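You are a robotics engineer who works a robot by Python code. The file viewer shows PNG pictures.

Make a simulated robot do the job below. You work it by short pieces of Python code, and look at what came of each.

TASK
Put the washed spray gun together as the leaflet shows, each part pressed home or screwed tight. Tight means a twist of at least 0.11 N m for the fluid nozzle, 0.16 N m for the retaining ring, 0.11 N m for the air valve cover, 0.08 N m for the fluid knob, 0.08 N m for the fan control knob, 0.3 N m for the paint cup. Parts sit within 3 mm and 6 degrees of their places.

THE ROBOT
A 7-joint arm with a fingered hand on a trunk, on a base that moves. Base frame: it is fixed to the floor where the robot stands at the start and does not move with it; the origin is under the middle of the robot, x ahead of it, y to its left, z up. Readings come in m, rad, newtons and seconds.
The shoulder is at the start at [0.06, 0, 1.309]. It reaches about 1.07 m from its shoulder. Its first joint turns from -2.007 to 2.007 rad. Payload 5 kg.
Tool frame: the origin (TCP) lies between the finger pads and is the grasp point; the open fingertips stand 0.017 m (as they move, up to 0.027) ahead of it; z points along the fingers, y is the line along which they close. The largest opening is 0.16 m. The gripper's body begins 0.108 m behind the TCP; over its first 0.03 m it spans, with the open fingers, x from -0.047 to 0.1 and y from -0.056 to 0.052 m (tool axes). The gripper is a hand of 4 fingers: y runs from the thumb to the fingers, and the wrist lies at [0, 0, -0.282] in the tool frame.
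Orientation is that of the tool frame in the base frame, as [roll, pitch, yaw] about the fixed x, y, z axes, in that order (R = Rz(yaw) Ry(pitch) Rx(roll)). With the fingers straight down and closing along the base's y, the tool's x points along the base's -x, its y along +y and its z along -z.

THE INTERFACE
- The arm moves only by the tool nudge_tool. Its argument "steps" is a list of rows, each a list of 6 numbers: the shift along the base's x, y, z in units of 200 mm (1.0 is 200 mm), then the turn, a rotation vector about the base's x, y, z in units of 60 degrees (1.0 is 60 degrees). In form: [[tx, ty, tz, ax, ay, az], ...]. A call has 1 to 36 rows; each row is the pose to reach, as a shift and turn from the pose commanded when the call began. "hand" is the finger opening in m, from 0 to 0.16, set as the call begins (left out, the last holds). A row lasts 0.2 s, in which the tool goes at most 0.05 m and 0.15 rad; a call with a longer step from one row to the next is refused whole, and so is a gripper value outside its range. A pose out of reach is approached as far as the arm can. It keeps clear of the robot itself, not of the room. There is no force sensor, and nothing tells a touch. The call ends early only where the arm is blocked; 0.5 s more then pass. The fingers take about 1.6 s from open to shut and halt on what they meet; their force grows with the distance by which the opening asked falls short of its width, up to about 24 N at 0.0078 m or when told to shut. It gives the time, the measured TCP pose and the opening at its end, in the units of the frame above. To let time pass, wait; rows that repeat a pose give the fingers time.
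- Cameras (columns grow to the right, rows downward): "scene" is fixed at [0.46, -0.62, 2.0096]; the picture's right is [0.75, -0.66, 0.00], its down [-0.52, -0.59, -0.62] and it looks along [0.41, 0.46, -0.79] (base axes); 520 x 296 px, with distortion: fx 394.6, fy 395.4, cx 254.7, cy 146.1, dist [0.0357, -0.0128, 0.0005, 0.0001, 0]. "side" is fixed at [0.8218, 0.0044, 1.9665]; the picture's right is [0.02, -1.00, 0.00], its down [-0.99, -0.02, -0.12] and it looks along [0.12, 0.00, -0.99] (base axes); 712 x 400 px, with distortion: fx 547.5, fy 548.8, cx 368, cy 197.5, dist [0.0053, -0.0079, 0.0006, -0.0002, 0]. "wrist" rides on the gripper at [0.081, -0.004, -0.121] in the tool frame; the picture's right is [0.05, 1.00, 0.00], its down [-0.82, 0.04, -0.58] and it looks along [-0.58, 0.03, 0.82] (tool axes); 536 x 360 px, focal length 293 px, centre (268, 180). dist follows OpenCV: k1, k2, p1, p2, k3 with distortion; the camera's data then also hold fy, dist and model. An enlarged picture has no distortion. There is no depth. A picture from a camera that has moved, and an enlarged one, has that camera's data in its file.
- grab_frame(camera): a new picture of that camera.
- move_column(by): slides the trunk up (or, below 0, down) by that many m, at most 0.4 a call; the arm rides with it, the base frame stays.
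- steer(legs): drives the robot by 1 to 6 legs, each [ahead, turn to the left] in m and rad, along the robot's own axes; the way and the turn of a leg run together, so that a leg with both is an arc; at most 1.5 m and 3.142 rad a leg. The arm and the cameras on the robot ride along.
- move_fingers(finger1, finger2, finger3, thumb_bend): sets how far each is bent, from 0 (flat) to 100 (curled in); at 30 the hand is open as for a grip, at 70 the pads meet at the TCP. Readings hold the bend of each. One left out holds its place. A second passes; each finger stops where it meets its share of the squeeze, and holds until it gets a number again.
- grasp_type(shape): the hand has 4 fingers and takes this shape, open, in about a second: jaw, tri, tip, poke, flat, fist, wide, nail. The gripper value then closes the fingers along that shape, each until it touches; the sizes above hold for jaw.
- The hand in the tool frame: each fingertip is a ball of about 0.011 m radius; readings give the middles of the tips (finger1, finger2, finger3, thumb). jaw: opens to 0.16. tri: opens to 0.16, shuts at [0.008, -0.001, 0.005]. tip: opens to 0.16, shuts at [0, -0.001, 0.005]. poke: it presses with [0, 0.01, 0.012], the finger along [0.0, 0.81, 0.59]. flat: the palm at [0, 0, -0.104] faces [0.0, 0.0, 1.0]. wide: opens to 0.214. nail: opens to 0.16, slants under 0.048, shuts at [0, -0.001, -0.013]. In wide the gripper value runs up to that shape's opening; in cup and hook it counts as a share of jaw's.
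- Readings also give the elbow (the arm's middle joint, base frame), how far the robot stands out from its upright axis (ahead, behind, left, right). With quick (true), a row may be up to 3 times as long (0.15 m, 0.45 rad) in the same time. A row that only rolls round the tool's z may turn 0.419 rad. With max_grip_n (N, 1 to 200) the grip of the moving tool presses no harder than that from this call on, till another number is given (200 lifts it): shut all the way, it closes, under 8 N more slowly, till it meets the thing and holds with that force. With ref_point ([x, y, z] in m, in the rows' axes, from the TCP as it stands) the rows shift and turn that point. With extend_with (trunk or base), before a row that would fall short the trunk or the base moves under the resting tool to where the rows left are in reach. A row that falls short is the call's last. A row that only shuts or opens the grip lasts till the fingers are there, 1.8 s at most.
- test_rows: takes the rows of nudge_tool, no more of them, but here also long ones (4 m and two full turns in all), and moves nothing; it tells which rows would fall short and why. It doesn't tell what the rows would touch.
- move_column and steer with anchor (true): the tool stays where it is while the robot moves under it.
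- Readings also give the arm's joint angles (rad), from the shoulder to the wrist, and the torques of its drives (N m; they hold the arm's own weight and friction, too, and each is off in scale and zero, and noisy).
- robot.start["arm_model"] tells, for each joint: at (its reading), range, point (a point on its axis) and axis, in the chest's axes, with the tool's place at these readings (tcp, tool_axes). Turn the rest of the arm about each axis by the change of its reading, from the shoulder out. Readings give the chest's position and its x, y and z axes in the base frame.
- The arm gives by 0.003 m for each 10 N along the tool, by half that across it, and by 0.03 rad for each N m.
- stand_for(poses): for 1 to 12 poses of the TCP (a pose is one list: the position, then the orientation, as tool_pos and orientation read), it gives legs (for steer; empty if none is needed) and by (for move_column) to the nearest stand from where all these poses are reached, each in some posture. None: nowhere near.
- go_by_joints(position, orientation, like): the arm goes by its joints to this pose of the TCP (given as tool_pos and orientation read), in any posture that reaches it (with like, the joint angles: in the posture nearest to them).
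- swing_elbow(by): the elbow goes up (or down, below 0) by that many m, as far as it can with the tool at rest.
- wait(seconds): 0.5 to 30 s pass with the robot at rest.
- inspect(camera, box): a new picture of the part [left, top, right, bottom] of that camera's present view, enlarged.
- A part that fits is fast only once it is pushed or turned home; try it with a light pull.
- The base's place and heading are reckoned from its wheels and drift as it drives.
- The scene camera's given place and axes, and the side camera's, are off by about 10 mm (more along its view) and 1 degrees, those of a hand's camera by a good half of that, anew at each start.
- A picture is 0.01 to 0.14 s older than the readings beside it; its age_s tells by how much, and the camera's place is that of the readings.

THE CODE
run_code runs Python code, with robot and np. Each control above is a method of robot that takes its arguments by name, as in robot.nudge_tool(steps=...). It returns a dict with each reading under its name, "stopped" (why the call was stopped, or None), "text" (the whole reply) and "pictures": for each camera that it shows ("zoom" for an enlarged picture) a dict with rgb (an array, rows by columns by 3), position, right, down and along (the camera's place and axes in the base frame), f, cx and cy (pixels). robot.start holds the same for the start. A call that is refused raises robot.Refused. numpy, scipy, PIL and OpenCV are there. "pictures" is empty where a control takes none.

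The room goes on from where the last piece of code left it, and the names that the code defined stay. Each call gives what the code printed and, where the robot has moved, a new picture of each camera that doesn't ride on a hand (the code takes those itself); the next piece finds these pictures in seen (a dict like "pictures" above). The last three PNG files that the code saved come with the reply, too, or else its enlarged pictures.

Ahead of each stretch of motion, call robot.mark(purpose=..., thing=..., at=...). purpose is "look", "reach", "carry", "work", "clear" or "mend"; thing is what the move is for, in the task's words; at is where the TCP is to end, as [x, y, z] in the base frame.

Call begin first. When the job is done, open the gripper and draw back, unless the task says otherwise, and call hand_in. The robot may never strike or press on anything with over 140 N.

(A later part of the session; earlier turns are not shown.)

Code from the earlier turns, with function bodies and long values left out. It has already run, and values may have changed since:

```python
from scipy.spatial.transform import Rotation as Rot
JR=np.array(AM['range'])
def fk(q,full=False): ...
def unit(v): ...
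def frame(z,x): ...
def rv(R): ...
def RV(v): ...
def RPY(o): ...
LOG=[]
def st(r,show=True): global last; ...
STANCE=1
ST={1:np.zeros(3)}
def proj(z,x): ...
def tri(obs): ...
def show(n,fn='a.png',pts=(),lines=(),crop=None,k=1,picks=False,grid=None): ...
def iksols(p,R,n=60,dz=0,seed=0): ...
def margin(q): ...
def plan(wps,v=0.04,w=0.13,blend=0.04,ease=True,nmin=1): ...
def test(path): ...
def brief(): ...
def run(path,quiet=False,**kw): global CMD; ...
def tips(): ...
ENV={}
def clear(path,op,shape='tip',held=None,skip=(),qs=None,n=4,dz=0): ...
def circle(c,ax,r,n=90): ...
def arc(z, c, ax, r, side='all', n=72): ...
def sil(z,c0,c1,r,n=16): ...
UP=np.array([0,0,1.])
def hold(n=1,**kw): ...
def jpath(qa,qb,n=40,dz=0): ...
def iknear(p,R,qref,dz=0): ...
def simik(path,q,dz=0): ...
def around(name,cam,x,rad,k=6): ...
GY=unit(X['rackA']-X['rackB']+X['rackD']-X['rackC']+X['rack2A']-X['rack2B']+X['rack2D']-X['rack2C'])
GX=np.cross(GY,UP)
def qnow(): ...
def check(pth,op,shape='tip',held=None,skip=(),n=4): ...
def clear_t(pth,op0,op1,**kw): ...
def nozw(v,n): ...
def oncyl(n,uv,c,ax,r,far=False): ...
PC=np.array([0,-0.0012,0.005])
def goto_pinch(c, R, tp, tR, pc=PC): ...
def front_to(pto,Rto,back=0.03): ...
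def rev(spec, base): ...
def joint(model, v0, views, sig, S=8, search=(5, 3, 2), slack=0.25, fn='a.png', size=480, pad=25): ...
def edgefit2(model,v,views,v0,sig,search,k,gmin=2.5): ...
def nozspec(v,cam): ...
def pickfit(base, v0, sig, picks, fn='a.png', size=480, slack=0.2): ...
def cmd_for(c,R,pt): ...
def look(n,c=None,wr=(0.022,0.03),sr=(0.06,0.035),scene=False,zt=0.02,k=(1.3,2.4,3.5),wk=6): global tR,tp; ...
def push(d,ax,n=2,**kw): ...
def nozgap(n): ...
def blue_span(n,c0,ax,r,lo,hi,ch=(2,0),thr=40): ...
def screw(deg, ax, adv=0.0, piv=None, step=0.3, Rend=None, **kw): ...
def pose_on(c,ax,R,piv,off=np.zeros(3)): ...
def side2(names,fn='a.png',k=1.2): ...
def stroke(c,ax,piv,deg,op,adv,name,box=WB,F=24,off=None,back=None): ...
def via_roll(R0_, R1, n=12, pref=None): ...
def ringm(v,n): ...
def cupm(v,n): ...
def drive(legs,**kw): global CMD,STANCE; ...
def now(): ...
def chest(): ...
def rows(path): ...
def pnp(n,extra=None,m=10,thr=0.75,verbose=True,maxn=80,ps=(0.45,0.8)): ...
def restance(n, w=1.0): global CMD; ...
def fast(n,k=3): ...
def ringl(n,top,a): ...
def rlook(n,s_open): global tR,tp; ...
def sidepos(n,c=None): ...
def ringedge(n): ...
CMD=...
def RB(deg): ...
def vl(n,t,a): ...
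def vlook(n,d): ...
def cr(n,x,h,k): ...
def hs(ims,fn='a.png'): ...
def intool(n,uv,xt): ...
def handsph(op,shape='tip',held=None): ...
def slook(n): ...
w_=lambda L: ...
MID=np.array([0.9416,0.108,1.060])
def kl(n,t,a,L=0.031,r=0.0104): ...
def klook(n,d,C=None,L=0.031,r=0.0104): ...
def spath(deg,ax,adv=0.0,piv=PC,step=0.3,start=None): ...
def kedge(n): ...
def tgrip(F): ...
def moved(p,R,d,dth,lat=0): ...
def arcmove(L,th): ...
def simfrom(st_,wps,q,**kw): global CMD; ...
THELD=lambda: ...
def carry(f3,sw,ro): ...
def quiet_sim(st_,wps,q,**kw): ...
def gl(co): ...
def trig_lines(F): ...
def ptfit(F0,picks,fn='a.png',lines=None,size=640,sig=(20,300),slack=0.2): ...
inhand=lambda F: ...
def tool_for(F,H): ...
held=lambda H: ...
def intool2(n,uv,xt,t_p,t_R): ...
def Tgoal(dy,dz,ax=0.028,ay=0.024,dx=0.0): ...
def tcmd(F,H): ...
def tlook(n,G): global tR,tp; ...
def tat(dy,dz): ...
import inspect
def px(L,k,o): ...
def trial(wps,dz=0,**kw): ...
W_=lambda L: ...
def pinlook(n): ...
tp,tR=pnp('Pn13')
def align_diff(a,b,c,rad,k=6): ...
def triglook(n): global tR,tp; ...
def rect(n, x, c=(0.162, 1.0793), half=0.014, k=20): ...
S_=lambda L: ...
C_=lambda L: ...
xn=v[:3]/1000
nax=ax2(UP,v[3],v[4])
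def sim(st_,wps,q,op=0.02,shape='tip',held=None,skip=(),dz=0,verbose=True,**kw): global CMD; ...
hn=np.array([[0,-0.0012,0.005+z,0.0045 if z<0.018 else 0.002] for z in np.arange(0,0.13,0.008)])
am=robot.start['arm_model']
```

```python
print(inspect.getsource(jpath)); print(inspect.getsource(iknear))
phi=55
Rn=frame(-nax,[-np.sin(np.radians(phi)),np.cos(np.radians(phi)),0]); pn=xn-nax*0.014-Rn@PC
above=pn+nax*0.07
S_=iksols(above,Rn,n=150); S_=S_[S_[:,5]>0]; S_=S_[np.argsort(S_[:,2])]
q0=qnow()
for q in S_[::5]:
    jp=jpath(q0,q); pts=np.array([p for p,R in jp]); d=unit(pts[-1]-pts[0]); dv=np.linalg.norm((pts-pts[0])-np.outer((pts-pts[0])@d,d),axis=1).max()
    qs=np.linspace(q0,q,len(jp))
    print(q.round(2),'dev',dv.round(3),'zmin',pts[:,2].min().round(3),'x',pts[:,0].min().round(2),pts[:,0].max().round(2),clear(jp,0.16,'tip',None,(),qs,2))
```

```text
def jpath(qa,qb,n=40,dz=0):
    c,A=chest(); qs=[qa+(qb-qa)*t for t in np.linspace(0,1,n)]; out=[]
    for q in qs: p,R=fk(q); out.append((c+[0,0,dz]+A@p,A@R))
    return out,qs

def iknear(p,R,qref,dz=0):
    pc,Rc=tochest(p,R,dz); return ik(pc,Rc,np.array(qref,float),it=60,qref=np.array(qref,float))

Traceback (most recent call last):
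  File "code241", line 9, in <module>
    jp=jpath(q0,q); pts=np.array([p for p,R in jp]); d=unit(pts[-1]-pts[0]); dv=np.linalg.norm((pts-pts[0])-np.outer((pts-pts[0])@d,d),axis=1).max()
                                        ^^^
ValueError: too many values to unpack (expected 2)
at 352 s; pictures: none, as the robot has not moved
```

```python
def jinfo(qa,qb,op=0.16,shape='tip',held=None):
    jp,qs=jpath(qa,qb); pts=np.array([p for p,R in jp]); d=unit(pts[-1]-pts[0]); dv=np.linalg.norm((pts-pts[0])-np.outer((pts-pts[0])@d,d),axis=1).max()
    print(np.round(qb,2),'dev',dv.round(3),'z',pts[:,2].min().round(3),pts[:,2].max().round(2),'x',pts[:,0].min().round(2),pts[:,0].max().round(2),'len',np.linalg.norm(np.diff(pts,axis=0),axis=1).sum().round(2),clear(jp,op,shape,held,(),qs,2)); return jp
for q in S_[::5]: jinfo(q0,q)
```

```text
[-0.15  1.27 -1.07  1.27  0.72  1.42 -2.35] dev 0.096 z 1.01 1.59 x 0.25 0.67 len 0.81 [('tray', 'thumb', 0, 164), ('table', 'f2', 0, 216)]
[ 0.06  1.06 -0.6   1.27  0.32  1.15 -2.05] dev 0.106 z 1.01 1.61 x 0.27 0.67 len 0.78 [('tray', 'thumb', 0, 164), ('table', 'f2', 0, 216)]
[ 0.21  0.99 -0.32  1.27  0.05  1.06 -1.86] dev 0.122 z 1.01 1.61 x 0.24 0.67 len 0.8 [('tray', 'thumb', 0, 164), ('table', 'f2', 0, 216)]
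[ 0.37  0.97 -0.04  1.27 -0.23  1.03 -1.68] dev 0.137 z 1.01 1.62 x 0.21 0.67 len 0.84 [('tray', 'thumb', 0, 164), ('table', 'f2', 0, 216)]
[ 0.47  0.97  0.12  1.27 -0.41  1.04 -1.58] dev 0.145 z 1.01 1.62 x 0.19 0.67 len 0.86 [('tray', 'thumb', 0, 164), ('table', 'f2', 0, 216)]
[ 0.59  0.99  0.33  1.27 -0.64  1.07 -1.46] dev 0.153 z 1.01 1.63 x 0.16 0.67 len 0.89 [('tray', 'thumb', 0, 164), ('table', 'f2', 0, 216)]
[ 0.69  1.03  0.5   1.27 -0.83  1.11 -1.38] dev 0.156 z 1.01 1.64 x 0.14 0.67 len 0.91 [('tray', 'thumb', 0, 164), ('table', 'f2', 0, 216)]
[ 0.76  1.07  0.63  1.27 -0.98  1.16 -1.33] dev 0.158 z 1.01 1.65 x 0.12 0.67 len 0.92 [('tray', 'thumb', 0, 164), ('table', 'f2', 0, 216)]
[ 0.83  1.12  0.77  1.27 -1.15  1.23 -1.28] dev 0.158 z 1.01 1.66 x 0.1 0.67 len 0.94 [('tray', 'thumb', 0, 164), ('table', 'f2', 0, 216)]
[ 0.85  1.14  0.83  1.27 -1.22  1.26 -1.26] dev 0.157 z 1.01 1.66 x 0.09 0.67 len 0.95 [('tray', 'thumb', 0, 164), ('table', 'f2', 0, 216)]
[ 0.93  1.23  1.    1.27 -1.44  1.37 -1.23] dev 0.156 z 1.01 1.67 x 0.06 0.67 len 0.97 [('tray', 'thumb', 0, 164), ('table', 'f2', 0, 216)]
[ 1.02  1.45  1.34  1.27 -1.89  1.64 -1.26] dev 0.151 z 1.01 1.71 x -0.0 0.67 len 1.03 [('tray', 'thumb', 0, 164), ('table', 'f2', 0, 216)]
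[ 1.03  1.7   1.68  1.27 -2.39  1.99 -1.42] dev 0.16 z 1.01 1.79 x -0.08 0.67 len 1.16 [('tray', 'thumb', 0, 164), ('table', 'f2', 0, 216)]
at 352 s; pictures: none, as the robot has not moved
```

```python
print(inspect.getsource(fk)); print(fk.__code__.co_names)
q0=np.array(am['at'],float)
c_,A_=chest(); print(c_+A_@fk(qnow())[0], CMD[0])
# list the globals that helpers depend on, so as not to overwrite them
import types
used=set()
def names(c):
    s=set(c.co_names)
    for k in c.co_consts:
        if isinstance(k,types.CodeType): s|=names(k)
    return s
for n in ['fk','ik','simik','iksols','jpath','chest','tochest','now','dev','rows','run','plan','dense','clear','handsph','_hs3','_hs2','sdf','mosaic','zoom','pnp','automatch','campose','proj','ray','s2w','meas_tool','toolpose','around','W','show','save','st','restance','drive','look','stroke','nrm','vkey','patch','bp','ncc','pickfit','ptfit','klook','kl','test','margin','arc','sil','circle','tri','RB','frame','goto_pinch','screw','spath']:
    used|={k for k in names(globals()[n].__code__) if k in globals() and not callable(globals()[k]) and not isinstance(globals()[k],types.ModuleType)}
print(sorted(used))
```

```text
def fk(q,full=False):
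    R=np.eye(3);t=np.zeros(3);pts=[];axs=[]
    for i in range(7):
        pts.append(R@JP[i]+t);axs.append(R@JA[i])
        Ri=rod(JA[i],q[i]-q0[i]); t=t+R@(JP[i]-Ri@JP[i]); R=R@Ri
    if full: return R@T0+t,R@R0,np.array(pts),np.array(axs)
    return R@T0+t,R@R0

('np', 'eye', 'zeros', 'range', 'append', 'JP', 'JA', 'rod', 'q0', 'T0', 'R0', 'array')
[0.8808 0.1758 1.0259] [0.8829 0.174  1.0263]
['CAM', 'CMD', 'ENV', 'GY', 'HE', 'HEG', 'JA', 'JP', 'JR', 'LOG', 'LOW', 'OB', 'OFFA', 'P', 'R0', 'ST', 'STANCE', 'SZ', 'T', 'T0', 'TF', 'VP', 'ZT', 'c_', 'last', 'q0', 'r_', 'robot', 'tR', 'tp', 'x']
at 352 s; pictures: none, as the robot has not moved
```

```python
for q in S_[::5]: jinfo(qnow(),q)
jp=jinfo(qnow(),S_[3]); 
for p,R in jp[::3]: print(p.round(3),R[:,2].round(2),R[:,0].round(2))
```

```text
[-0.15  1.27 -1.07  1.27  0.72  1.42 -2.35] dev 0.092 z 0.916 1.03 x 0.88 0.99 len 0.48 [('clamp', 'cam', 14, -24), ('hook', 'f1', 5, -17)]
[ 0.06  1.06 -0.6   1.27  0.32  1.15 -2.05] dev 0.146 z 0.878 1.03 x 0.88 1.01 len 0.5 [('clamp', 'body', 18, -24), ('barrel', 'f1', 7, -22)]
[ 0.21  0.99 -0.32  1.27  0.05  1.06 -1.86] dev 0.178 z 0.851 1.03 x 0.88 1.01 len 0.53 [('clamp', 'body', 18, -42), ('handle', 'body', 19, -30)]
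[ 0.37  0.97 -0.04  1.27 -0.23  1.03 -1.68] dev 0.208 z 0.821 1.03 x 0.88 1.01 len 0.58 [('clamp', 'body', 21, -43), ('handle', 'body', 21, -37)]
[ 0.47  0.97  0.12  1.27 -0.41  1.04 -1.58] dev 0.226 z 0.803 1.03 x 0.88 1.01 len 0.62 [('clamp', 'wrist', 23, -43), ('handle', 'body', 23, -35)]
[ 0.59  0.99  0.33  1.27 -0.64  1.07 -1.46] dev 0.249 z 0.779 1.03 x 0.88 1.01 len 0.69 [('clamp', 'wrist', 25, -45), ('handle', 'wrist', 25, -43)]
[ 0.69  1.03  0.5   1.27 -0.83  1.11 -1.38] dev 0.267 z 0.76 1.03 x 0.88 1.0 len 0.76 [('cover_in', 'wrist', 28, -45), ('handle', 'wrist', 26, -44)]
[ 0.76  1.07  0.63  1.27 -0.98  1.16 -1.33] dev 0.282 z 0.745 1.03 x 0.88 1.0 len 0.82 [('cover_in', 'wrist', 28, -51), ('handle', 'wrist', 27, -48)]
[ 0.83  1.12  0.77  1.27 -1.15  1.23 -1.28] dev 0.3 z 0.728 1.03 x 0.86 0.99 len 0.9 [('cover_in', 'wrist', 29, -52), ('handle2', 'wrist', 28, -50)]
[ 0.85  1.14  0.83  1.27 -1.22  1.26 -1.26] dev 0.308 z 0.721 1.03 x 0.85 0.99 len 0.94 [('cover_in', 'wrist', 29, -53), ('handle2', 'wrist', 29, -49)]
[ 0.93  1.23  1.    1.27 -1.44  1.37 -1.23] dev 0.333 z 0.701 1.03 x 0.81 0.99 len 1.06 [('cover_in', 'wrist', 30, -53), ('hook', 'arm', 29, -53)]
[ 1.02  1.45  1.34  1.27 -1.89  1.64 -1.26] dev 0.39 z 0.667 1.03 x 0.71 0.99 len 1.33 [('fanb', 'wrist', 30, -64), ('hook', 'arm', 30, -63)]
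[ 1.03  1.7   1.68  1.27 -2.39  1.99 -1.42] dev 0.453 z 0.643 1.03 x 0.59 1.0 len 1.64 [('cupport', 'arm', 30, -58), ('ring_in', 'wrist', 30, -57)]
[ 0.04  1.07 -0.63  1.27  0.35  1.16 -2.07] dev 0.142 z 0.881 1.03 x 0.88 1.01 len 0.5 [('clamp', 'body', 17, -22), ('barrel', 'f1', 7, -21)]
[0.881 0.176 1.026] [1.   0.01 0.  ] [-0.01  1.    0.  ]
[0.912 0.128 1.005] [ 0.98 -0.17 -0.06] [ 0.16  0.98 -0.08]
[0.937 0.084 0.979] [ 0.94 -0.31 -0.15] [ 0.29  0.94 -0.17]
[0.957 0.046 0.952] [ 0.87 -0.42 -0.26] [ 0.35  0.89 -0.28]
[0.972 0.013 0.927] [ 0.78 -0.49 -0.38] [ 0.35  0.85 -0.38]
[ 0.984 -0.015  0.905] [ 0.69 -0.52 -0.51] [ 0.29  0.83 -0.47]
[ 0.994 -0.039  0.89 ] [ 0.59 -0.52 -0.62] [ 0.18  0.83 -0.53]
[ 1.001 -0.06   0.882] [ 0.49 -0.49 -0.72] [ 0.03  0.84 -0.55]
[ 1.005 -0.081  0.882] [ 0.39 -0.44 -0.81] [-0.13  0.85 -0.52]
[ 1.006 -0.101  0.891] [ 0.3  -0.37 -0.88] [-0.3   0.84 -0.45]
[ 1.003 -0.122  0.907] [ 0.22 -0.29 -0.93] [-0.46  0.81 -0.36]
[ 0.997 -0.145  0.932] [ 0.14 -0.2  -0.97] [-0.6   0.76 -0.24]
[ 0.986 -0.169  0.964] [ 0.07 -0.1  -0.99] [-0.72  0.68 -0.13]
[ 0.971 -0.192  1.003] [ 0.02 -0.01 -1.  ] [-0.82  0.57 -0.02]
at 352 s; pictures: none, as the robot has not moved
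```

```python
from scipy.optimize import minimize
qa=qnow()
def legs(x,verbose=False):
    M=np.array(x[:3]); RM=RV(np.array(x[3:6]))@CMD[1]
    p1=plan([(M,RM)],v=0.04,w=0.13); q1,e1=simik(p1,qa)
    end=pn+nax*x[6]; qe,ee=iknear(end,Rn,[-0.1,1.2,x[7],1.27,0.6,1.3,-2.25])
    jp,qs=jpath(q1[-1],qe,n=24)
    c1=clear(p1[2:],0.14,'tip',None,(),q1[2:],1)[0]; c2=clear(jp,0.06,'tip',None,(),qs,1)[0]
    pts=np.array([CMD[0]]+[p for p,R in p1+jp]+[pn]); Rs=[CMD[1]]+[R for p,R in p1+jp]
    L=np.linalg.norm(np.diff(pts,axis=0),axis=1).sum(); A=sum(np.linalg.norm(rv(Rs[i+1]@Rs[i].T)) for i in range(len(Rs)-1))
    m=min(margin(q).min() for q in q1)
    cost=L+0.1*A+0.02*max(0,32-c1[3])+0.02*max(0,60-c2[3])+3*max(0,0.1-m)+20*(e1.max()+ee)
    if verbose: print('L',L.round(3),'A',round(A,2),c1,c2,'m',round(m,2),q1[-1].round(2),qe.round(2),len(p1)); return p1,q1,end,qe,jp
    return cost
best=None
for x0 in([0.87,-0.05,1.08,-0.2,0.5,-0.5,0.1,-0.9],[0.88,-0.1,1.06,-0.3,0.6,-0.6,0.1,-0.9]):
    r_s=minimize(legs,x0,method='Nelder-Mead',options=dict(maxfev=260,initial_simplex=np.vstack([x0,np.array(x0)+np.diag([0.03,0.05,0.04,0.2,0.2,0.2,0.03,0.2])])))
    print(r_s.fun,r_s.x.round(3)); legs(r_s.x,True)
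    if best is None or r_s.fun<best.fun: best=r_s
```

```text
0.8435885102402522 [ 0.882 -0.058  1.117 -0.175  0.487 -0.675  0.088 -1.136]
L 0.538 A 2.79 ('hook', 'f2', 0, 32) ('hook', 'cam', 3, 60) m 0.09 [-0.9   0.83 -0.82  2.41  1.03 -0.78  0.2 ] [-0.13  1.2  -1.01  1.27  0.63  1.39 -2.3 ] 8
0.8472165773032978 [ 0.877 -0.06   1.098 -0.067  0.481 -0.7    0.109 -1.072]
L 0.557 A 2.84 ('clampbolt', 'thumb', 0, 32) ('hook', 'cam', 3, 60) m 0.1 [-0.85  0.83 -0.76  2.41  1.02 -0.8   0.32] [-0.13  1.16 -1.    1.27  0.58  1.4  -2.3 ] 8
at 352 s; pictures: none, as the robot has not moved
```

```python
p1,q1,end,qe,jp=legs(best.x,True)
print(clear(p1,0.024,'tip',None,(),q1), test(p1))
robot.mark(purpose='reach',thing='needle',at=list(pn.round(4)))
p1=plan([(np.array(best.x[:3]),RV(best.x[3:6])@CMD[1])],v=0.04,w=0.13)
run(p1,hand=0.024)
jp=jinfo(qnow(),qe,0.024)
for p,R in jp[::4]: print(p.round(3),R[:,2].round(2),R[:,0].round(2))
print(ST[STANCE])
```

```text
L 0.538 A 2.79 ('hook', 'f2', 0, 32) ('hook', 'cam', 3, 60) m 0.09 [-0.9   0.83 -0.82  2.41  1.03 -0.78  0.2 ] [-0.13  1.2  -1.01  1.27  0.63  1.39 -2.3 ] 8
[('pin_in', 'f2', 0, 21), ('trig_in', 'f2', 0, 27), ('trig_in2', 'thumb', 0, 29), ('barrel', 'f2', 1, 29)] every row is in reach
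t 354.0 stop None pos [0.879, -0.0587, 1.1156] dev mm [-2.3  2.3 -1.1] mrad [-1.8 -2.8  3.7] open 0.0479 q [-0.911, 0.833, -0.812, 2.414, 1.038, -0.794, 0.211] cz 1.3081
[-0.13  1.2  -1.01  1.27  0.63  1.39 -2.3 ] dev 0.019 z 1.01 1.12 x 0.88 0.97 len 0.21 [('needle', 'thumb', 29, 54), ('hook', 'cam', 6, 60)]
[ 0.88  -0.056  1.115] [ 0.68 -0.63 -0.37] [ 0.55  0.78 -0.31]
[ 0.899 -0.083  1.09 ] [ 0.59 -0.65 -0.47] [ 0.5   0.76 -0.42]
[ 0.916 -0.106  1.067] [ 0.51 -0.65 -0.57] [ 0.4   0.76 -0.51]
[ 0.932 -0.126  1.048] [ 0.43 -0.61 -0.66] [ 0.26  0.79 -0.56]
[ 0.945 -0.143  1.033] [ 0.36 -0.56 -0.75] [ 0.09  0.82 -0.57]
[ 0.956 -0.157  1.021] [ 0.29 -0.49 -0.82] [-0.09  0.84 -0.53]
[ 0.964 -0.169  1.014] [ 0.22 -0.4  -0.89] [-0.27  0.85 -0.46]
[ 0.969 -0.178  1.011] [ 0.16 -0.31 -0.94] [-0.44  0.82 -0.35]
[ 0.972 -0.185  1.011] [ 0.11 -0.21 -0.97] [-0.6   0.76 -0.23]
[ 0.972 -0.19   1.015] [ 0.05 -0.1  -0.99] [-0.74  0.67 -0.1 ]
[0.0002 0.0033 0.0039]
at 354 s; pictures: scene, side
```

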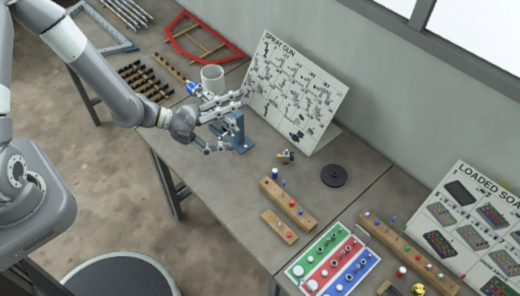

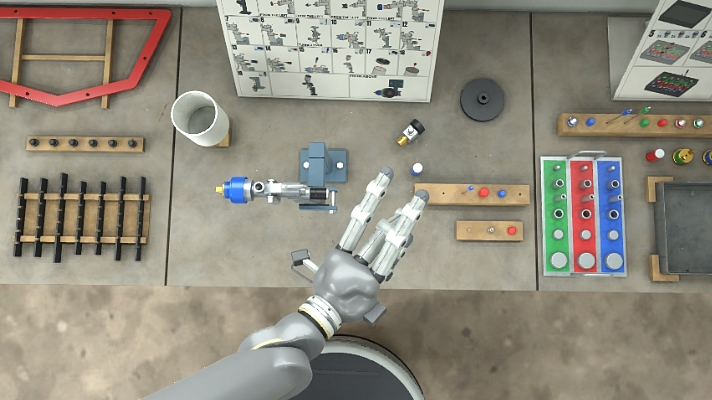

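```python
def w2s(p,R):
    a=ST[STANCE]; Q=RV([0,0,a[2]]); c=np.array([0.95,0.1,0]); return Q.T@(p-c-np.array([a[0],a[1],0]))+c,Q.T@R
def goj(p,R,like):
    global CMD
    ps,Rs=w2s(p,R); e=Rot.from_matrix(Rs).as_euler('xyz')
    assert np.abs(RPY(e)-Rs).max()<1e-6
    r=st(robot.go_by_joints(position=[float(a) for a in ps],orientation=[float(a) for a in e],like=[float(a) for a in like]),False)
    CMD=[np.array(p,float),R.copy()]; print(r['text'].split('clock')[0]); brief()
goj(end,Rn,qe)
pth=plan([(pn+nax*0.035,Rn)],v=0.03); check(pth,0.024)
```

```text
t 358.8 stop None pos [0.9701, -0.1947, 1.0203] dev mm [ 1.2  1.  -0.2] mrad [-1.1  0.6 -2.8] open 0.0233 q [-0.143, 1.21, -1.026, 1.279, 0.649, 1.395, -2.313] cz 1.3086
4 every row is in reach ik 0.0 minmargin [1.82 1.42 1.55 1.22 2.14 1.48 0.69] qend [-0.12  1.29 -0.99  1.26  0.72  1.32 -2.3 ]
   [('needle', 'thumb', 3, 15), ('reg', 'f3', 3, 90), ('fan', 'thumb', 3, 93), ('filter', 'thumb', 3, 114)]
at 359 s; pictures: scene, side
```

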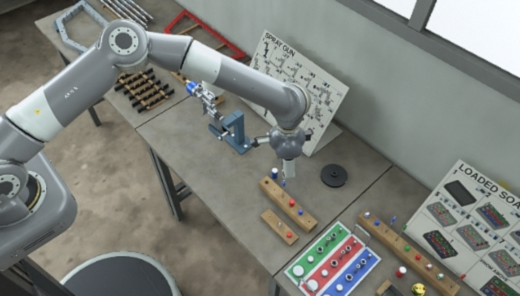

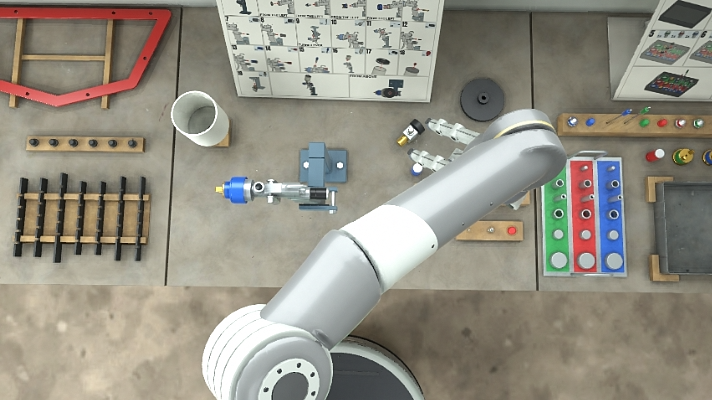

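```python
look('N1',c=xn-nax*0.03,wr=(0.02,0.035),sr=None,k=(1.3,2,3))
def ndl(n,top,ax): 
    return sil(n,top-ax*0.0096,top-ax*0.0298,0.0044,n=16)+sil(n,top,top-ax*0.0096,0.00167,n=14)+sil(n,top-ax*0.03,top-ax*0.14,0.0016,n=50)+[arc(n,top-ax*0.0096,ax,0.0044,n=50)]
show('N1z','a.png',k=1.3,grid=50,lines=ndl('N1z',xn,nax))
for phi0,phi1 in((55,55),(55,45),(55,35)):
    p1,q1=sim(CMD,[(pn,Rn)],qnow(),verbose=False)
    g_,_=via_roll(Rn,RB(phi1)); preN=MID-GY*0.14-RB(phi1)@PC
    p2,q2=sim((pn,Rn),[(pn+nax*0.045,Rn),(pn+np.array([-0.005,0.02,0.085]),g_(0.2)),(preN+np.array([0,-0.04,-0.003]),g_(0.95)),(preN,RB(phi1))],q1[-1],held=hn,skip=('needle','rack'))
    p3,q3=sim((preN,RB(phi1)),[(MID-GY*0.11,RB(phi1)),(MID-GY*0.06,RB(15)),(MID-GY*0.018,RB(15))],q2[-1])
```

```text
N1 matches 37 vis-meas [-0.77 -0.05  0.06 -0.14  0.26 -0.17] vis-cmd [-0.4   0.46  0.02] [ 0.4 -0.7 -1.6]
15 ik 0.0 m [1.35 1.1  1.59 0.47 2.12 0.   0.02] qend [ 0.56  1.56 -0.05  0.68 -0.04  2.81 -2.99] [('barrel', 'held', 14, 5), ('cover_in', 'held', 13, 13), ('table', 'held', 0, 17)]
9 ik 0.0001 m [1.44 1.19 2.16 0.74 2.59 0.   0.01] qend [ 0.18  1.41 -0.41  1.13  0.27  2.85 -2.56] [('barrel', 'f2', 8, 6), ('cover_in', 'thumb', 8, 10), ('lowb', 'thumb', 8, 13)]
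15 ik 0.0 m [1.35 1.09 1.59 0.46 2.12 0.   0.18] qend [ 0.56  1.56 -0.05  0.68 -0.04  2.81 -2.81] [('barrel', 'held', 14, 5), ('cover_in', 'held', 13, 13), ('table', 'held', 0, 17)]
7 ik 0.0 m [1.45 1.19 2.17 0.75 2.57 0.02 0.18] qend [ 0.19  1.41 -0.4   1.13  0.29  2.82 -2.54] [('barrel', 'f2', 6, 6), ('cover_in', 'thumb', 6, 10), ('lowb', 'thumb', 6, 13)]
16 ik 0.0001 m [1.35 1.09 1.59 0.45 2.12 0.   0.33] qend [ 0.56  1.56 -0.04  0.68 -0.04  2.81 -2.63] [('barrel', 'held', 15, 5), ('cover_in', 'held', 14, 13), ('table', 'held', 0, 16)]
6 ik 0.0 m [1.44 1.19 2.22 0.75 2.53 0.11 0.37] qend [ 0.22  1.4  -0.35  1.13  0.33  2.73 -2.45] [('barrel', 'f2', 5, 6), ('cover_in', 'thumb', 5, 10), ('lowb', 'thumb', 5, 13)]
at 359 s; pictures: z.png, a.png
```

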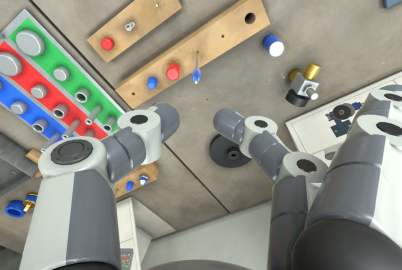

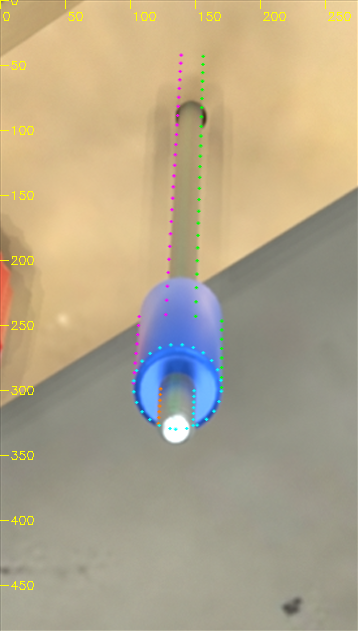

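```python
phi1=45
g_,_=via_roll(Rn,RB(phi1)); preN=MID-GY*0.137-RB(phi1)@PC
def carryN(p_,R_):
    g_,_=via_roll(R_,RB(phi1))
    return [(p_+nax*0.045,R_),(p_+np.array([-0.012,0.03,0.095]),g_(0.15)),(preN+np.array([-0.012,-0.03,0.012]),g_(0.75)),(preN+np.array([-0.003,-0.012,0.006]),g_(0.99)),(preN,RB(phi1))]
p1,q1=sim(CMD,[(pn,Rn)],qnow(),verbose=False)
p2,q2=sim((pn,Rn),carryN(pn,Rn),q1[-1],held=hn,skip=('needle','rack'))
print(clear(p2[:-3],0.009,'tip',hn,('needle','rack','table')))
p3,q3=sim((preN,RB(phi1)),[(MID-GY*0.11,RB(phi1)),(MID-GY*0.06,RB(15)),(MID-GY*0.018,RB(15))],q2[-1])
print(robot.test_rows(steps=rows(p1+p2+p3))['text'][:600])
```

```text
15 ik 0.0 m [1.4  1.15 1.59 0.66 2.12 0.05 0.18] qend [ 0.55  1.55 -0.06  0.7  -0.02  2.81 -2.82] [('cover_in', 'held', 11, 1), ('barrel', 'held', 14, 2), ('table', 'held', 0, 17)]
[('cover_in', 'held', 11, 1), ('lowb', 'held', 11, 20), ('handle2', 'held', 11, 27), ('fan', 'held', 0, 28)]
7 ik 0.0 m [1.45 1.2  2.16 0.76 2.58 0.01 0.18] qend [ 0.19  1.41 -0.4   1.13  0.28  2.84 -2.55] [('barrel', 'f2', 6, 6), ('cover_in', 'thumb', 6, 10), ('lowb', 'thumb', 6, 13)]
every row is in reach
fingertips at the last pose, as now bent (base frame): [[1.049, 0.077, 1.12], [0.964, 0.093, 1.066], [1.07, 0.072, 1.063], [0.918, 0.091, 1.054]]
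at 359 s; pictures: scene, side
```

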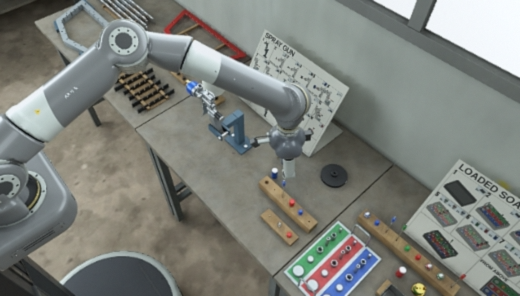

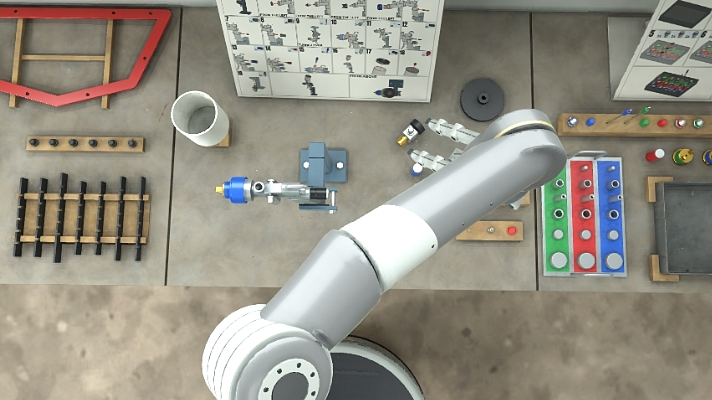

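```python
c_=pn-(tp-CMD[0])
run(plan([(c_+nax*0.02,Rn),(c_,Rn)],v=0.03,blend=0.005))
look('N2',c=xn-nax*0.015,wr=(0.025,0.028),sr=None,k=(1.3,2,3))
show('N2z','a.png',k=1.3,grid=50,lines=ndl('N2z',xn,nax))
print('sleeve pt in tool',tR.T@(xn-nax*0.014-tp)*1000); tips()
```

```text
t 360.0 stop None pos [0.9707, -0.1968, 0.9303] dev mm [-0.3  0.2 -2.3] mrad [ 1.1  0.2 -2.7] open 0.0233 q [-0.103, 1.335, -0.955, 1.234, 0.756, 1.272, -2.281] cz 1.307
N2 matches 22 vis-meas [-0.41 -0.08  0.73 -1.05  0.08 -0.12] vis-cmd [-0.99  0.16 -1.13] [ 1.4  0.6 -2.7]
sleeve pt in tool [-0.3422 -0.6135  3.8609]
tips [[0.0298, 0.1186, -0.0102], [-0.0001, 0.0223, 0.0058], [-0.0299, 0.1249, -0.0155], [-0.0003, -0.024, 0.0035]] bend [5.0, 64.0, 1.0, 64.0] open 0.0233
at 360 s; pictures: scene, side, z.png, a.png
```

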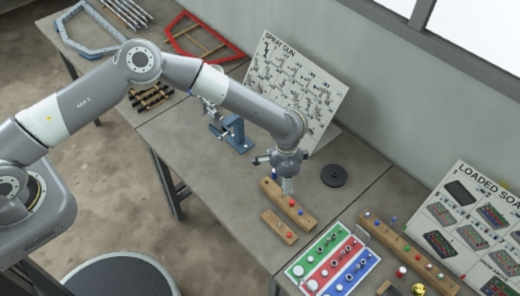

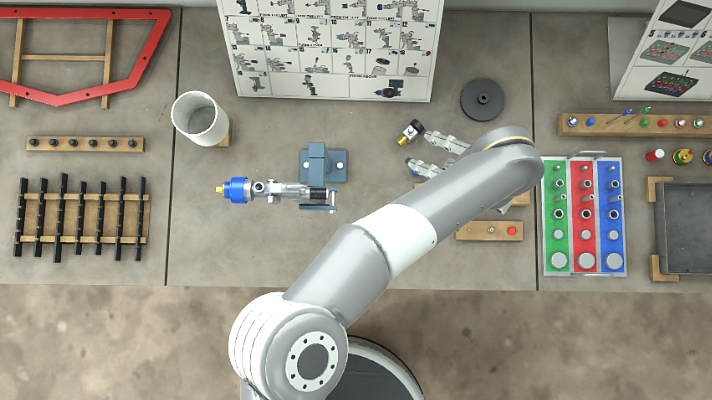

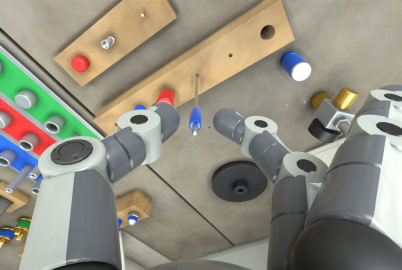

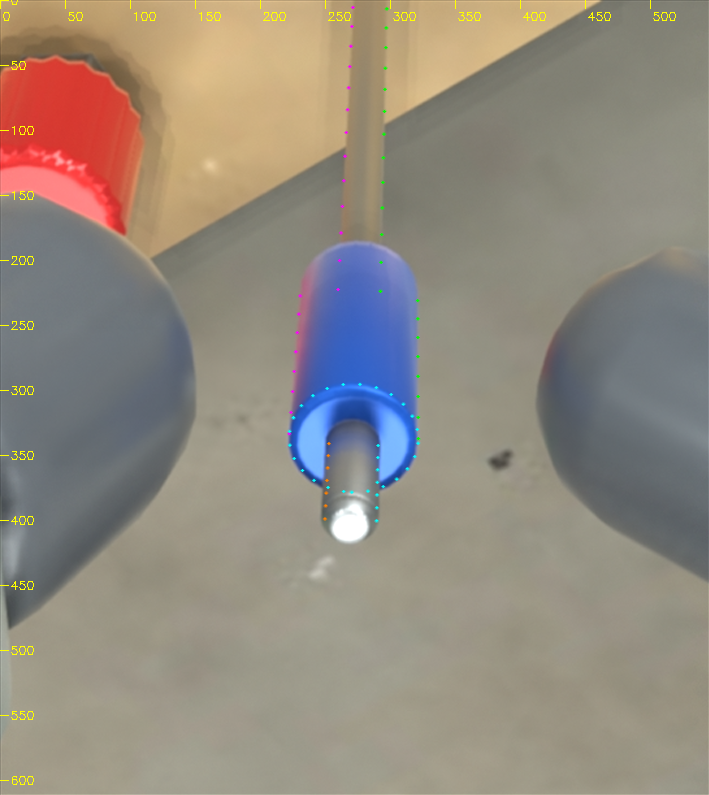

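```python
hold(2,hand=0.0,max_grip_n=22); tips()
around('N3z','wrist',xn-nax*0.03,(0.02,0.035))
robot.mark(purpose='carry',thing='needle',at=[0.9416,0.091,1.06])
ENV.pop('needle',None)
p0=CMD[0].copy()
run([(p0+nax*d*1e-3,CMD[1]) for d in(4,12,22,33,43,50)]); tips()
fast('N4'); tp,tR=pnp('N4'); cN=tp+tR@[0,0,0.06]
around('N4z','wrist',tp+tR@[0,0,0.04],(0.02,0.05)); around('N4c','scene',cN,(0.03,0.07)); 
hs([show('N3z',None,k=0.9),show('N4z',None,k=0.9,grid=50),show('N4c',None,k=3.4,grid=20)],'a.png')
```

```text
t 361.5 stop None pos [0.9708, -0.1964, 0.9303] dev mm [-0.2  0.6 -2.3] mrad [ 1.3 -1.2 -2.7] open 0.0049 q [-0.103, 1.335, -0.955, 1.236, 0.759, 1.271, -2.281] cz 1.3069
tips [[0.0302, 0.1113, -0.0038], [0.0004, 0.0114, 0.0059], [-0.0296, 0.115, -0.0075], [0.0001, -0.013, 0.0026]] bend [12.0, 70.0, 11.0, 69.0] open 0.0049
t 363.1 stop None pos [0.9691, -0.1953, 0.9805] dev mm [-0.9  1.2 -2.1] mrad [ 0.2 -2.8 -2.7] open 0.0048 q [-0.127, 1.262, -0.991, 1.272, 0.702, 1.332, -2.3] cz 1.3106
tips [[0.0301, 0.0936, 0.0038], [0.0004, 0.0114, 0.0059], [-0.0299, 0.0984, 0.003], [0.0001, -0.013, 0.0026]] bend [27.0, 70.0, 24.0, 69.0] open 0.0048
N4 matches 23 vis-meas [-0.9   0.12  0.93  0.17 -0.25 -0.35] vis-cmd [-1.86  0.78 -0.2 ] [ 0.3 -2.5 -2.8]
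at 363 s; pictures: scene, side, z.png, a.png
```

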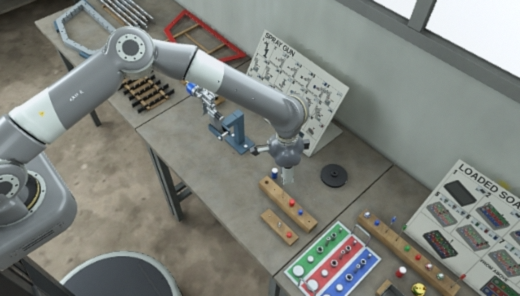

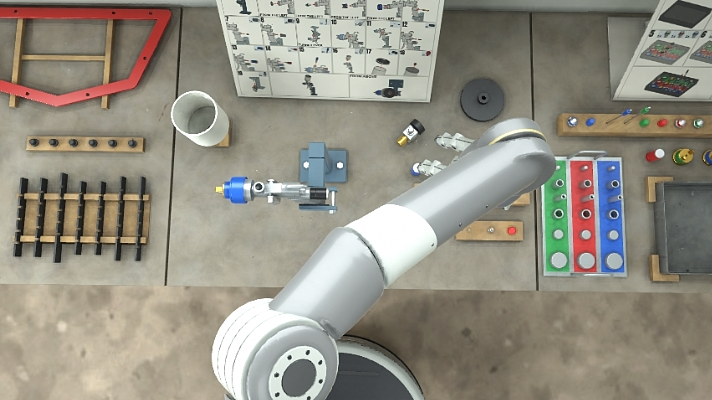

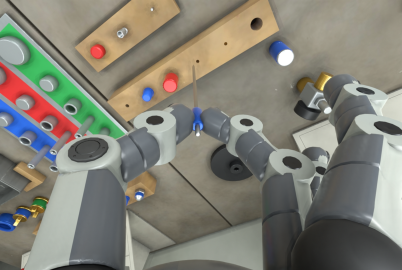

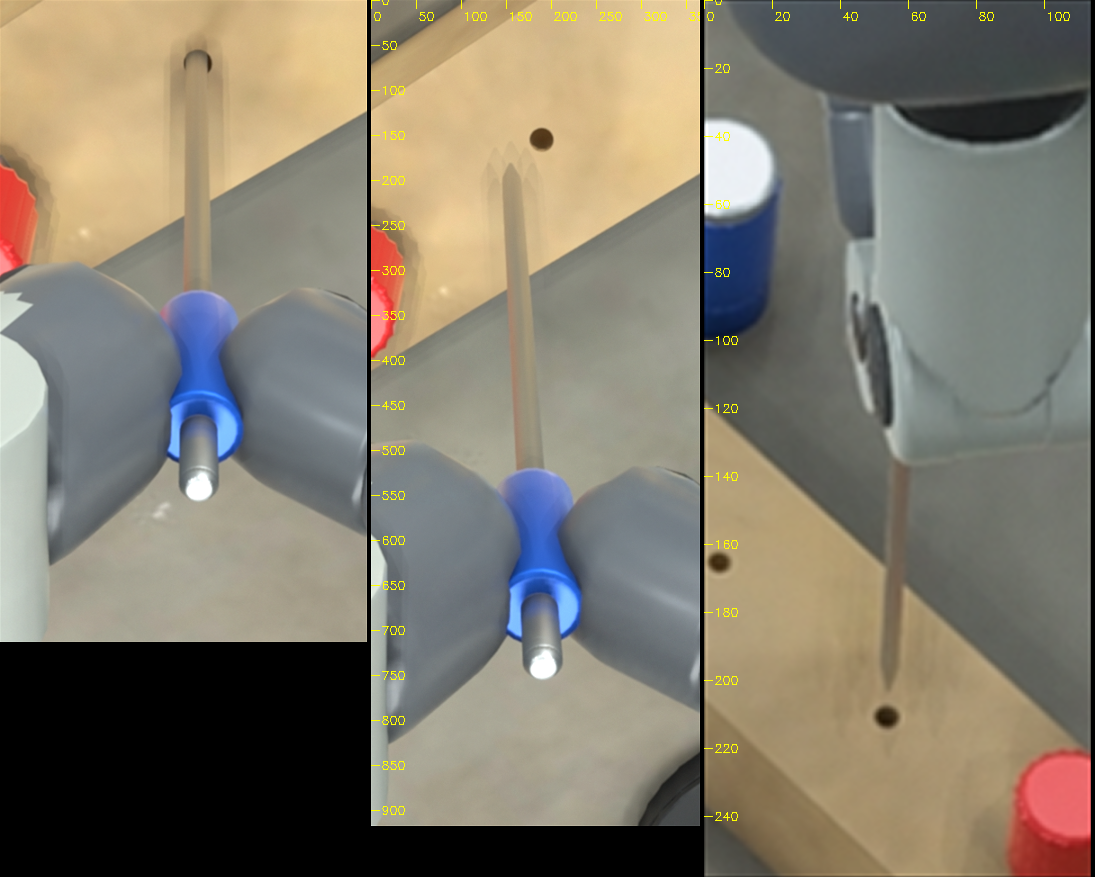

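```python
ntip,e_=tri([('N4z',(155.5,180)),('N4c',(54.4,203.3))]); nT=tR.T@(ntip-tp); print(ntip,e_,nT*1000)
sT=intool('N4z',((544-371)/0.9,605/0.9),-0.0003); print('sleeve top centre',sT*1000)
naT=unit(nT-sT); print(naT,np.linalg.norm(nT-sT))
hn=np.array([np.r_[sT+naT*z,0.0045 if z<0.021 else 0.002] for z in np.arange(0,np.linalg.norm(nT-sT)+0.002,0.004)])
def Rsq(R,aT,ax):
    w=np.cross(R@aT,ax); return RV(w*np.arcsin(np.linalg.norm(w))/(np.linalg.norm(w)+1e-12))@R
RN1=Rsq(RB(50),naT,GY); preN=MID-GY*0.014-RN1@nT-np.array([-0.001,0.001,-0.002]); print(preN)
g_,_=via_roll(CMD[1],RN1)
p_=CMD[0]
wps=[(p_+np.array([-0.006,0.01,0.04]),g_(0.05)),(preN+np.array([-0.012,-0.06,0.012]),g_(0.7)),(preN+np.array([-0.003,-0.022,0.006]),g_(0.99)),(preN,RN1)]
p2,q2=sim(CMD,wps,qnow(),held=hn,op=0.009,v=0.03,w=0.1)
print(clear(p2[1:-3],0.009,'tip',hn)); print(test(p2))
```

```text
[ 0.9691 -0.1982  0.8517] [0.04 0.34] [  0.0389  -5.5854 130.6554]
sleeve top centre [-0.3     1.3543 -1.1454]
[ 0.0026 -0.0526  0.9986] 0.13198388289350202
[ 0.9425 -0.0378  1.0612]
19 ik 0.0 m [1.36 1.14 1.58 0.66 2.19 0.05 0.1 ] qend [ 0.56  1.56 -0.05  0.73  0.02  2.79 -2.9 ] [('barrel', 'held', 18, 8), ('cover_in', 'held', 15, 17), ('lowb', 'held', 18, 23)]
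[('cover_in', 'held', 14, 17), ('lowb', 'held', 14, 37), ('barrel', 'held', 14, 45), ('handle2', 'held', 14, 46)]
every row is in reach
at 363 s; pictures: scene, side
```

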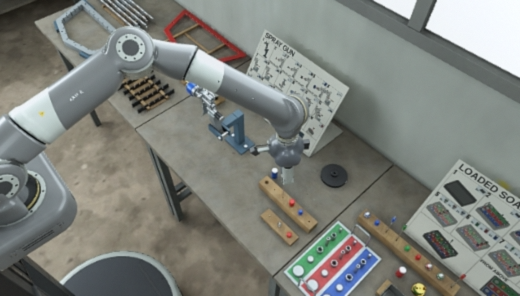

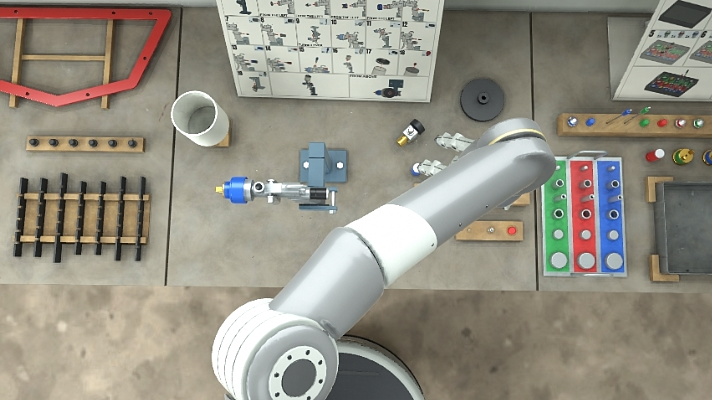

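```python
print([ (p+R@nT).round(3).tolist() for p,R in p2[11:]])
run(p2[:14]); tips()
def nlook(n):
    global tp,tR
    fast(n); tp,tR=pnp(n); t_=tp+tR@nT; s_=tp+tR@sT; a_=tR@naT
    around(n+'z','wrist',tp+tR@[0,0,0.045],(0.018,0.055)); around(n+'s','side',(t_+s_)/2+GY*0.01,(0.09,0.025)); around(n+'c','scene',t_-a_*0.04,(0.07,0.06))
    L=lambda m:ndl(m,s_-a_*0.0096,-a_)+[circle(MID,GY,0.0048,40)]
    hs([show(n+'z',None,k=0.9,grid=50,lines=L(n+'z')),show(n+'c',None,k=3,grid=20,lines=L(n+'c'))],'a.png'); show(n+'s','b.png',k=2.4,grid=20,lines=L(n+'s'))
    import os; os.remove('z.png'); print('tip-MID',(t_-MID)*1000,'axis',(np.array([GX,GY,UP])@a_*1000).round(1))
nlook('N5')
```

```text
[[0.933, 0.009, 1.003], [0.932, 0.023, 1.016], [0.934, 0.036, 1.027], [0.935, 0.047, 1.038], [0.937, 0.058, 1.049], [0.939, 0.067, 1.06], [0.942, 0.085, 1.063], [0.943, 0.093, 1.062]]
t 366.4 stop None pos [0.9319, -0.09, 1.0725] dev mm [-0.2  0.4  1. ] mrad [1.4 0.9 3.3] open 0.0048 q [0.572, 1.339, -0.134, 0.878, 0.129, 2.4, -2.676] cz 1.3104
tips [[0.0301, 0.0936, 0.0038], [0.0004, 0.0114, 0.0059], [-0.0299, 0.0984, 0.003], [0.0001, -0.013, 0.0026]] bend [27.0, 70.0, 24.0, 69.0] open 0.0048
N5 matches 80 vis-meas [-0.61  0.28 -0.23 -0.17  0.16 -0.98] vis-cmd [-0.35 -0.37  0.75] [1.5 0.1 2.6]
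tip-MID [ -8.5171 -72.5748 -32.2779] axis [   1.4  938.  -346.6]
at 366 s; pictures: scene, side, a.png, b.png
```

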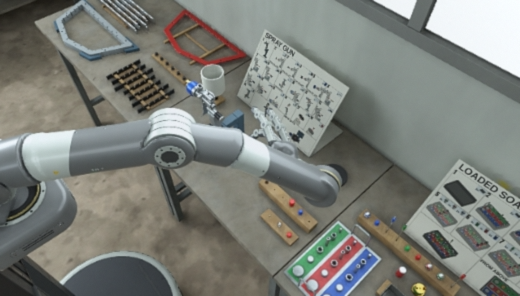

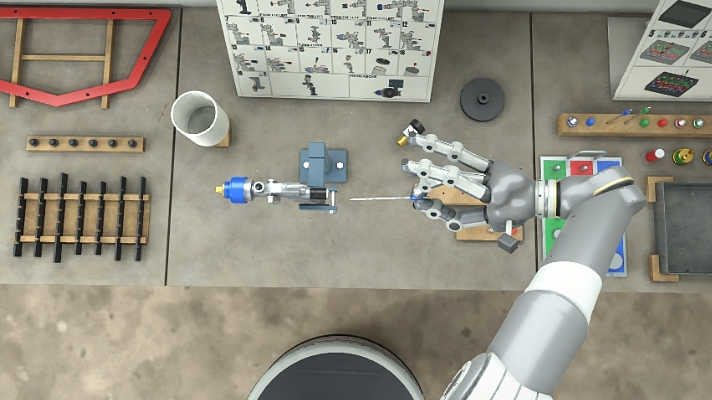

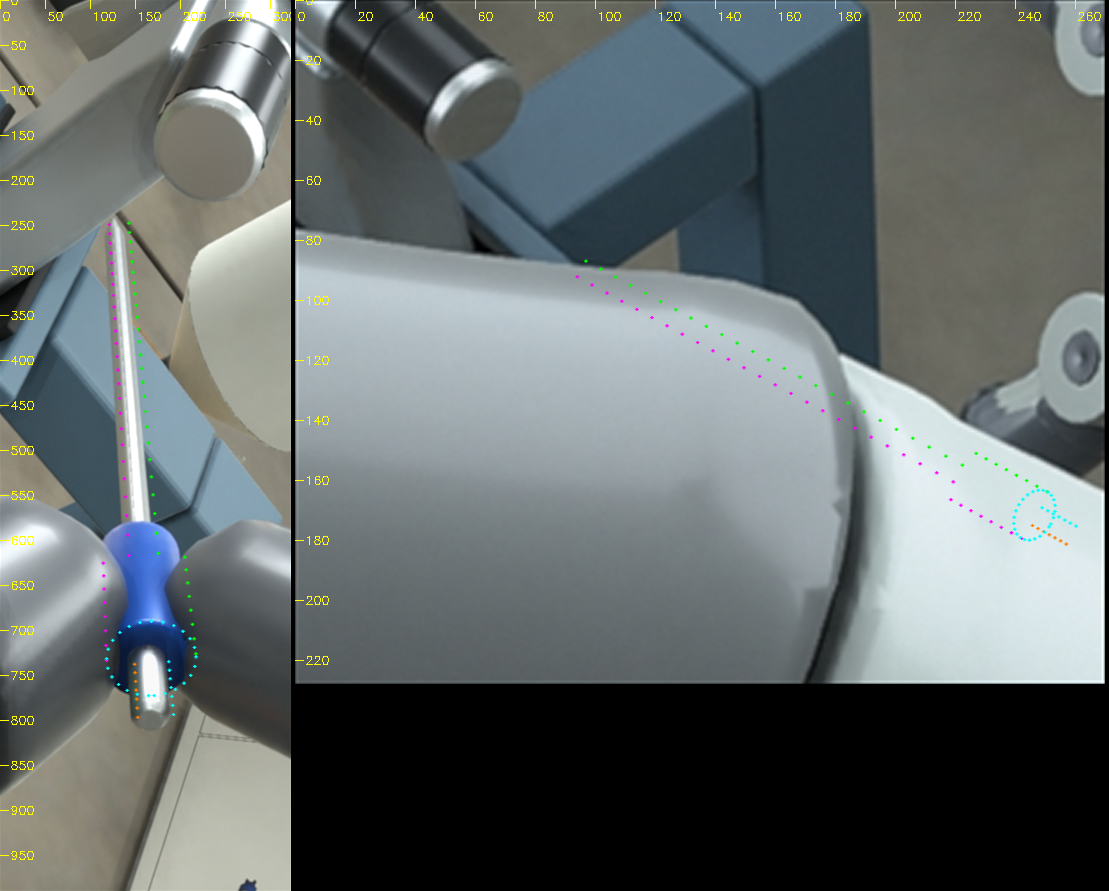

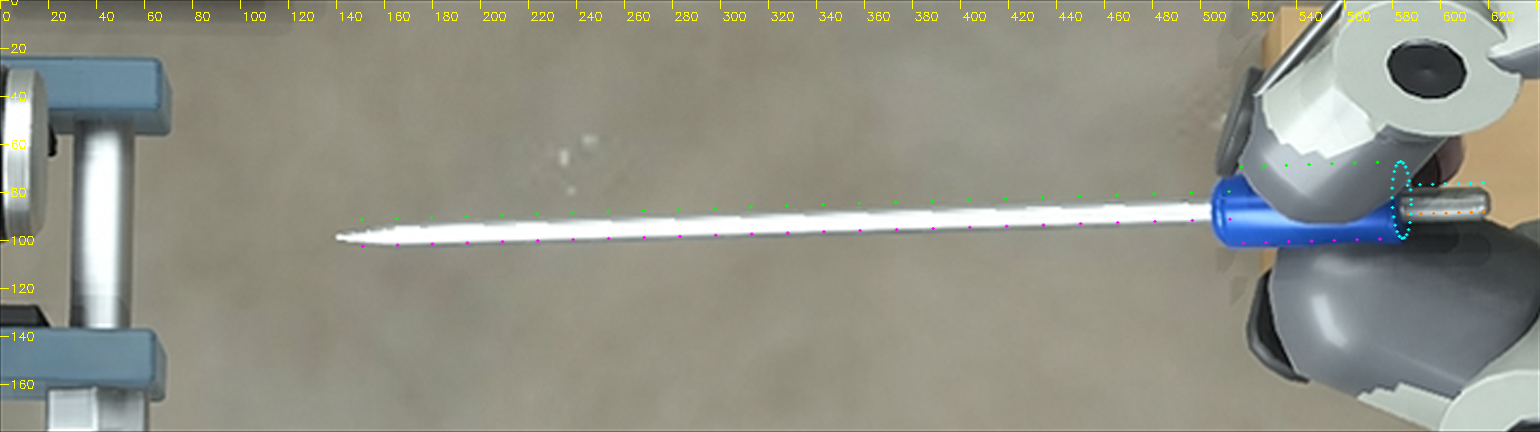

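```python
pth=plan([p2[15],p2[16],p2[17],(preN+np.array([0,0,-0.002]),RN1)],v=0.025,w=0.1,blend=0.01)
print(clear(pth,0.009,'tip',hn))
run(pth)
def nlook(n):
    global tp,tR
    fast(n); tp,tR=pnp(n); t_=tp+tR@nT; s_=tp+tR@sT; a_=tR@naT
    around(n+'z','wrist',tp+tR@[0,0,0.05],(0.018,0.06)); around(n+'s','side',(MID+s_)/2+GY*0.003,(np.linalg.norm(MID-s_)/2+0.02,0.022))
    L=lambda m:ndl(m,s_-a_*0.0096,-a_)+[circle(MID,GY,0.0048,40),circle(MID,GY,0.0073,60)]
    a=show(n+'z',None,k=1.3,grid=50,lines=L(n+'z')); uv=proj(n+'z',MID); b=show(n+'z',None,k=4,grid=20,crop=(uv[0]-80,uv[1]-70,uv[0]+80,uv[1]+150))
    hs([a,b],'a.png'); show(n+'s','b.png',k=2.6,grid=20,lines=L(n+'s'))
    import os; os.remove('z.png'); print('tip-MID',(np.array([GX,GY,UP])@(t_-MID)*1000).round(2),'sleeve',(np.array([GX,GY,UP])@(s_-MID)*1000).round(2),'axis',(np.array([GX,GY,UP])@a_*1000).round(1),uv)
nlook('N6')
```

```text
[('barrel', 'held', 5, 8), ('cover_in', 'held', 2, 17), ('lowb', 'held', 5, 21), ('fanb', 'held', 5, 28)]
t 368.0 stop None pos [0.9408, -0.04, 1.059] dev mm [-1.   1.1 -0.2] mrad [-2.   0.8 -0.4] open 0.0048 q [0.721, 1.58, 0.37, 0.731, -0.086, 2.442, -2.522] cz 1.3109
N6 matches 70 vis-meas [-0.13 -0.38 -0.08 -0.25  1.74  1.23] vis-cmd [-0.93  0.61 -0.43] [-3.   3.   0.7]
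tip-MID [ -0.03 -14.39  -0.82] sleeve [   0.07 -146.37   -0.43] axis [  -0.7 1000.    -3. ] [127.8433 254.5688]
at 368 s; pictures: scene, side, a.png, b.png
```

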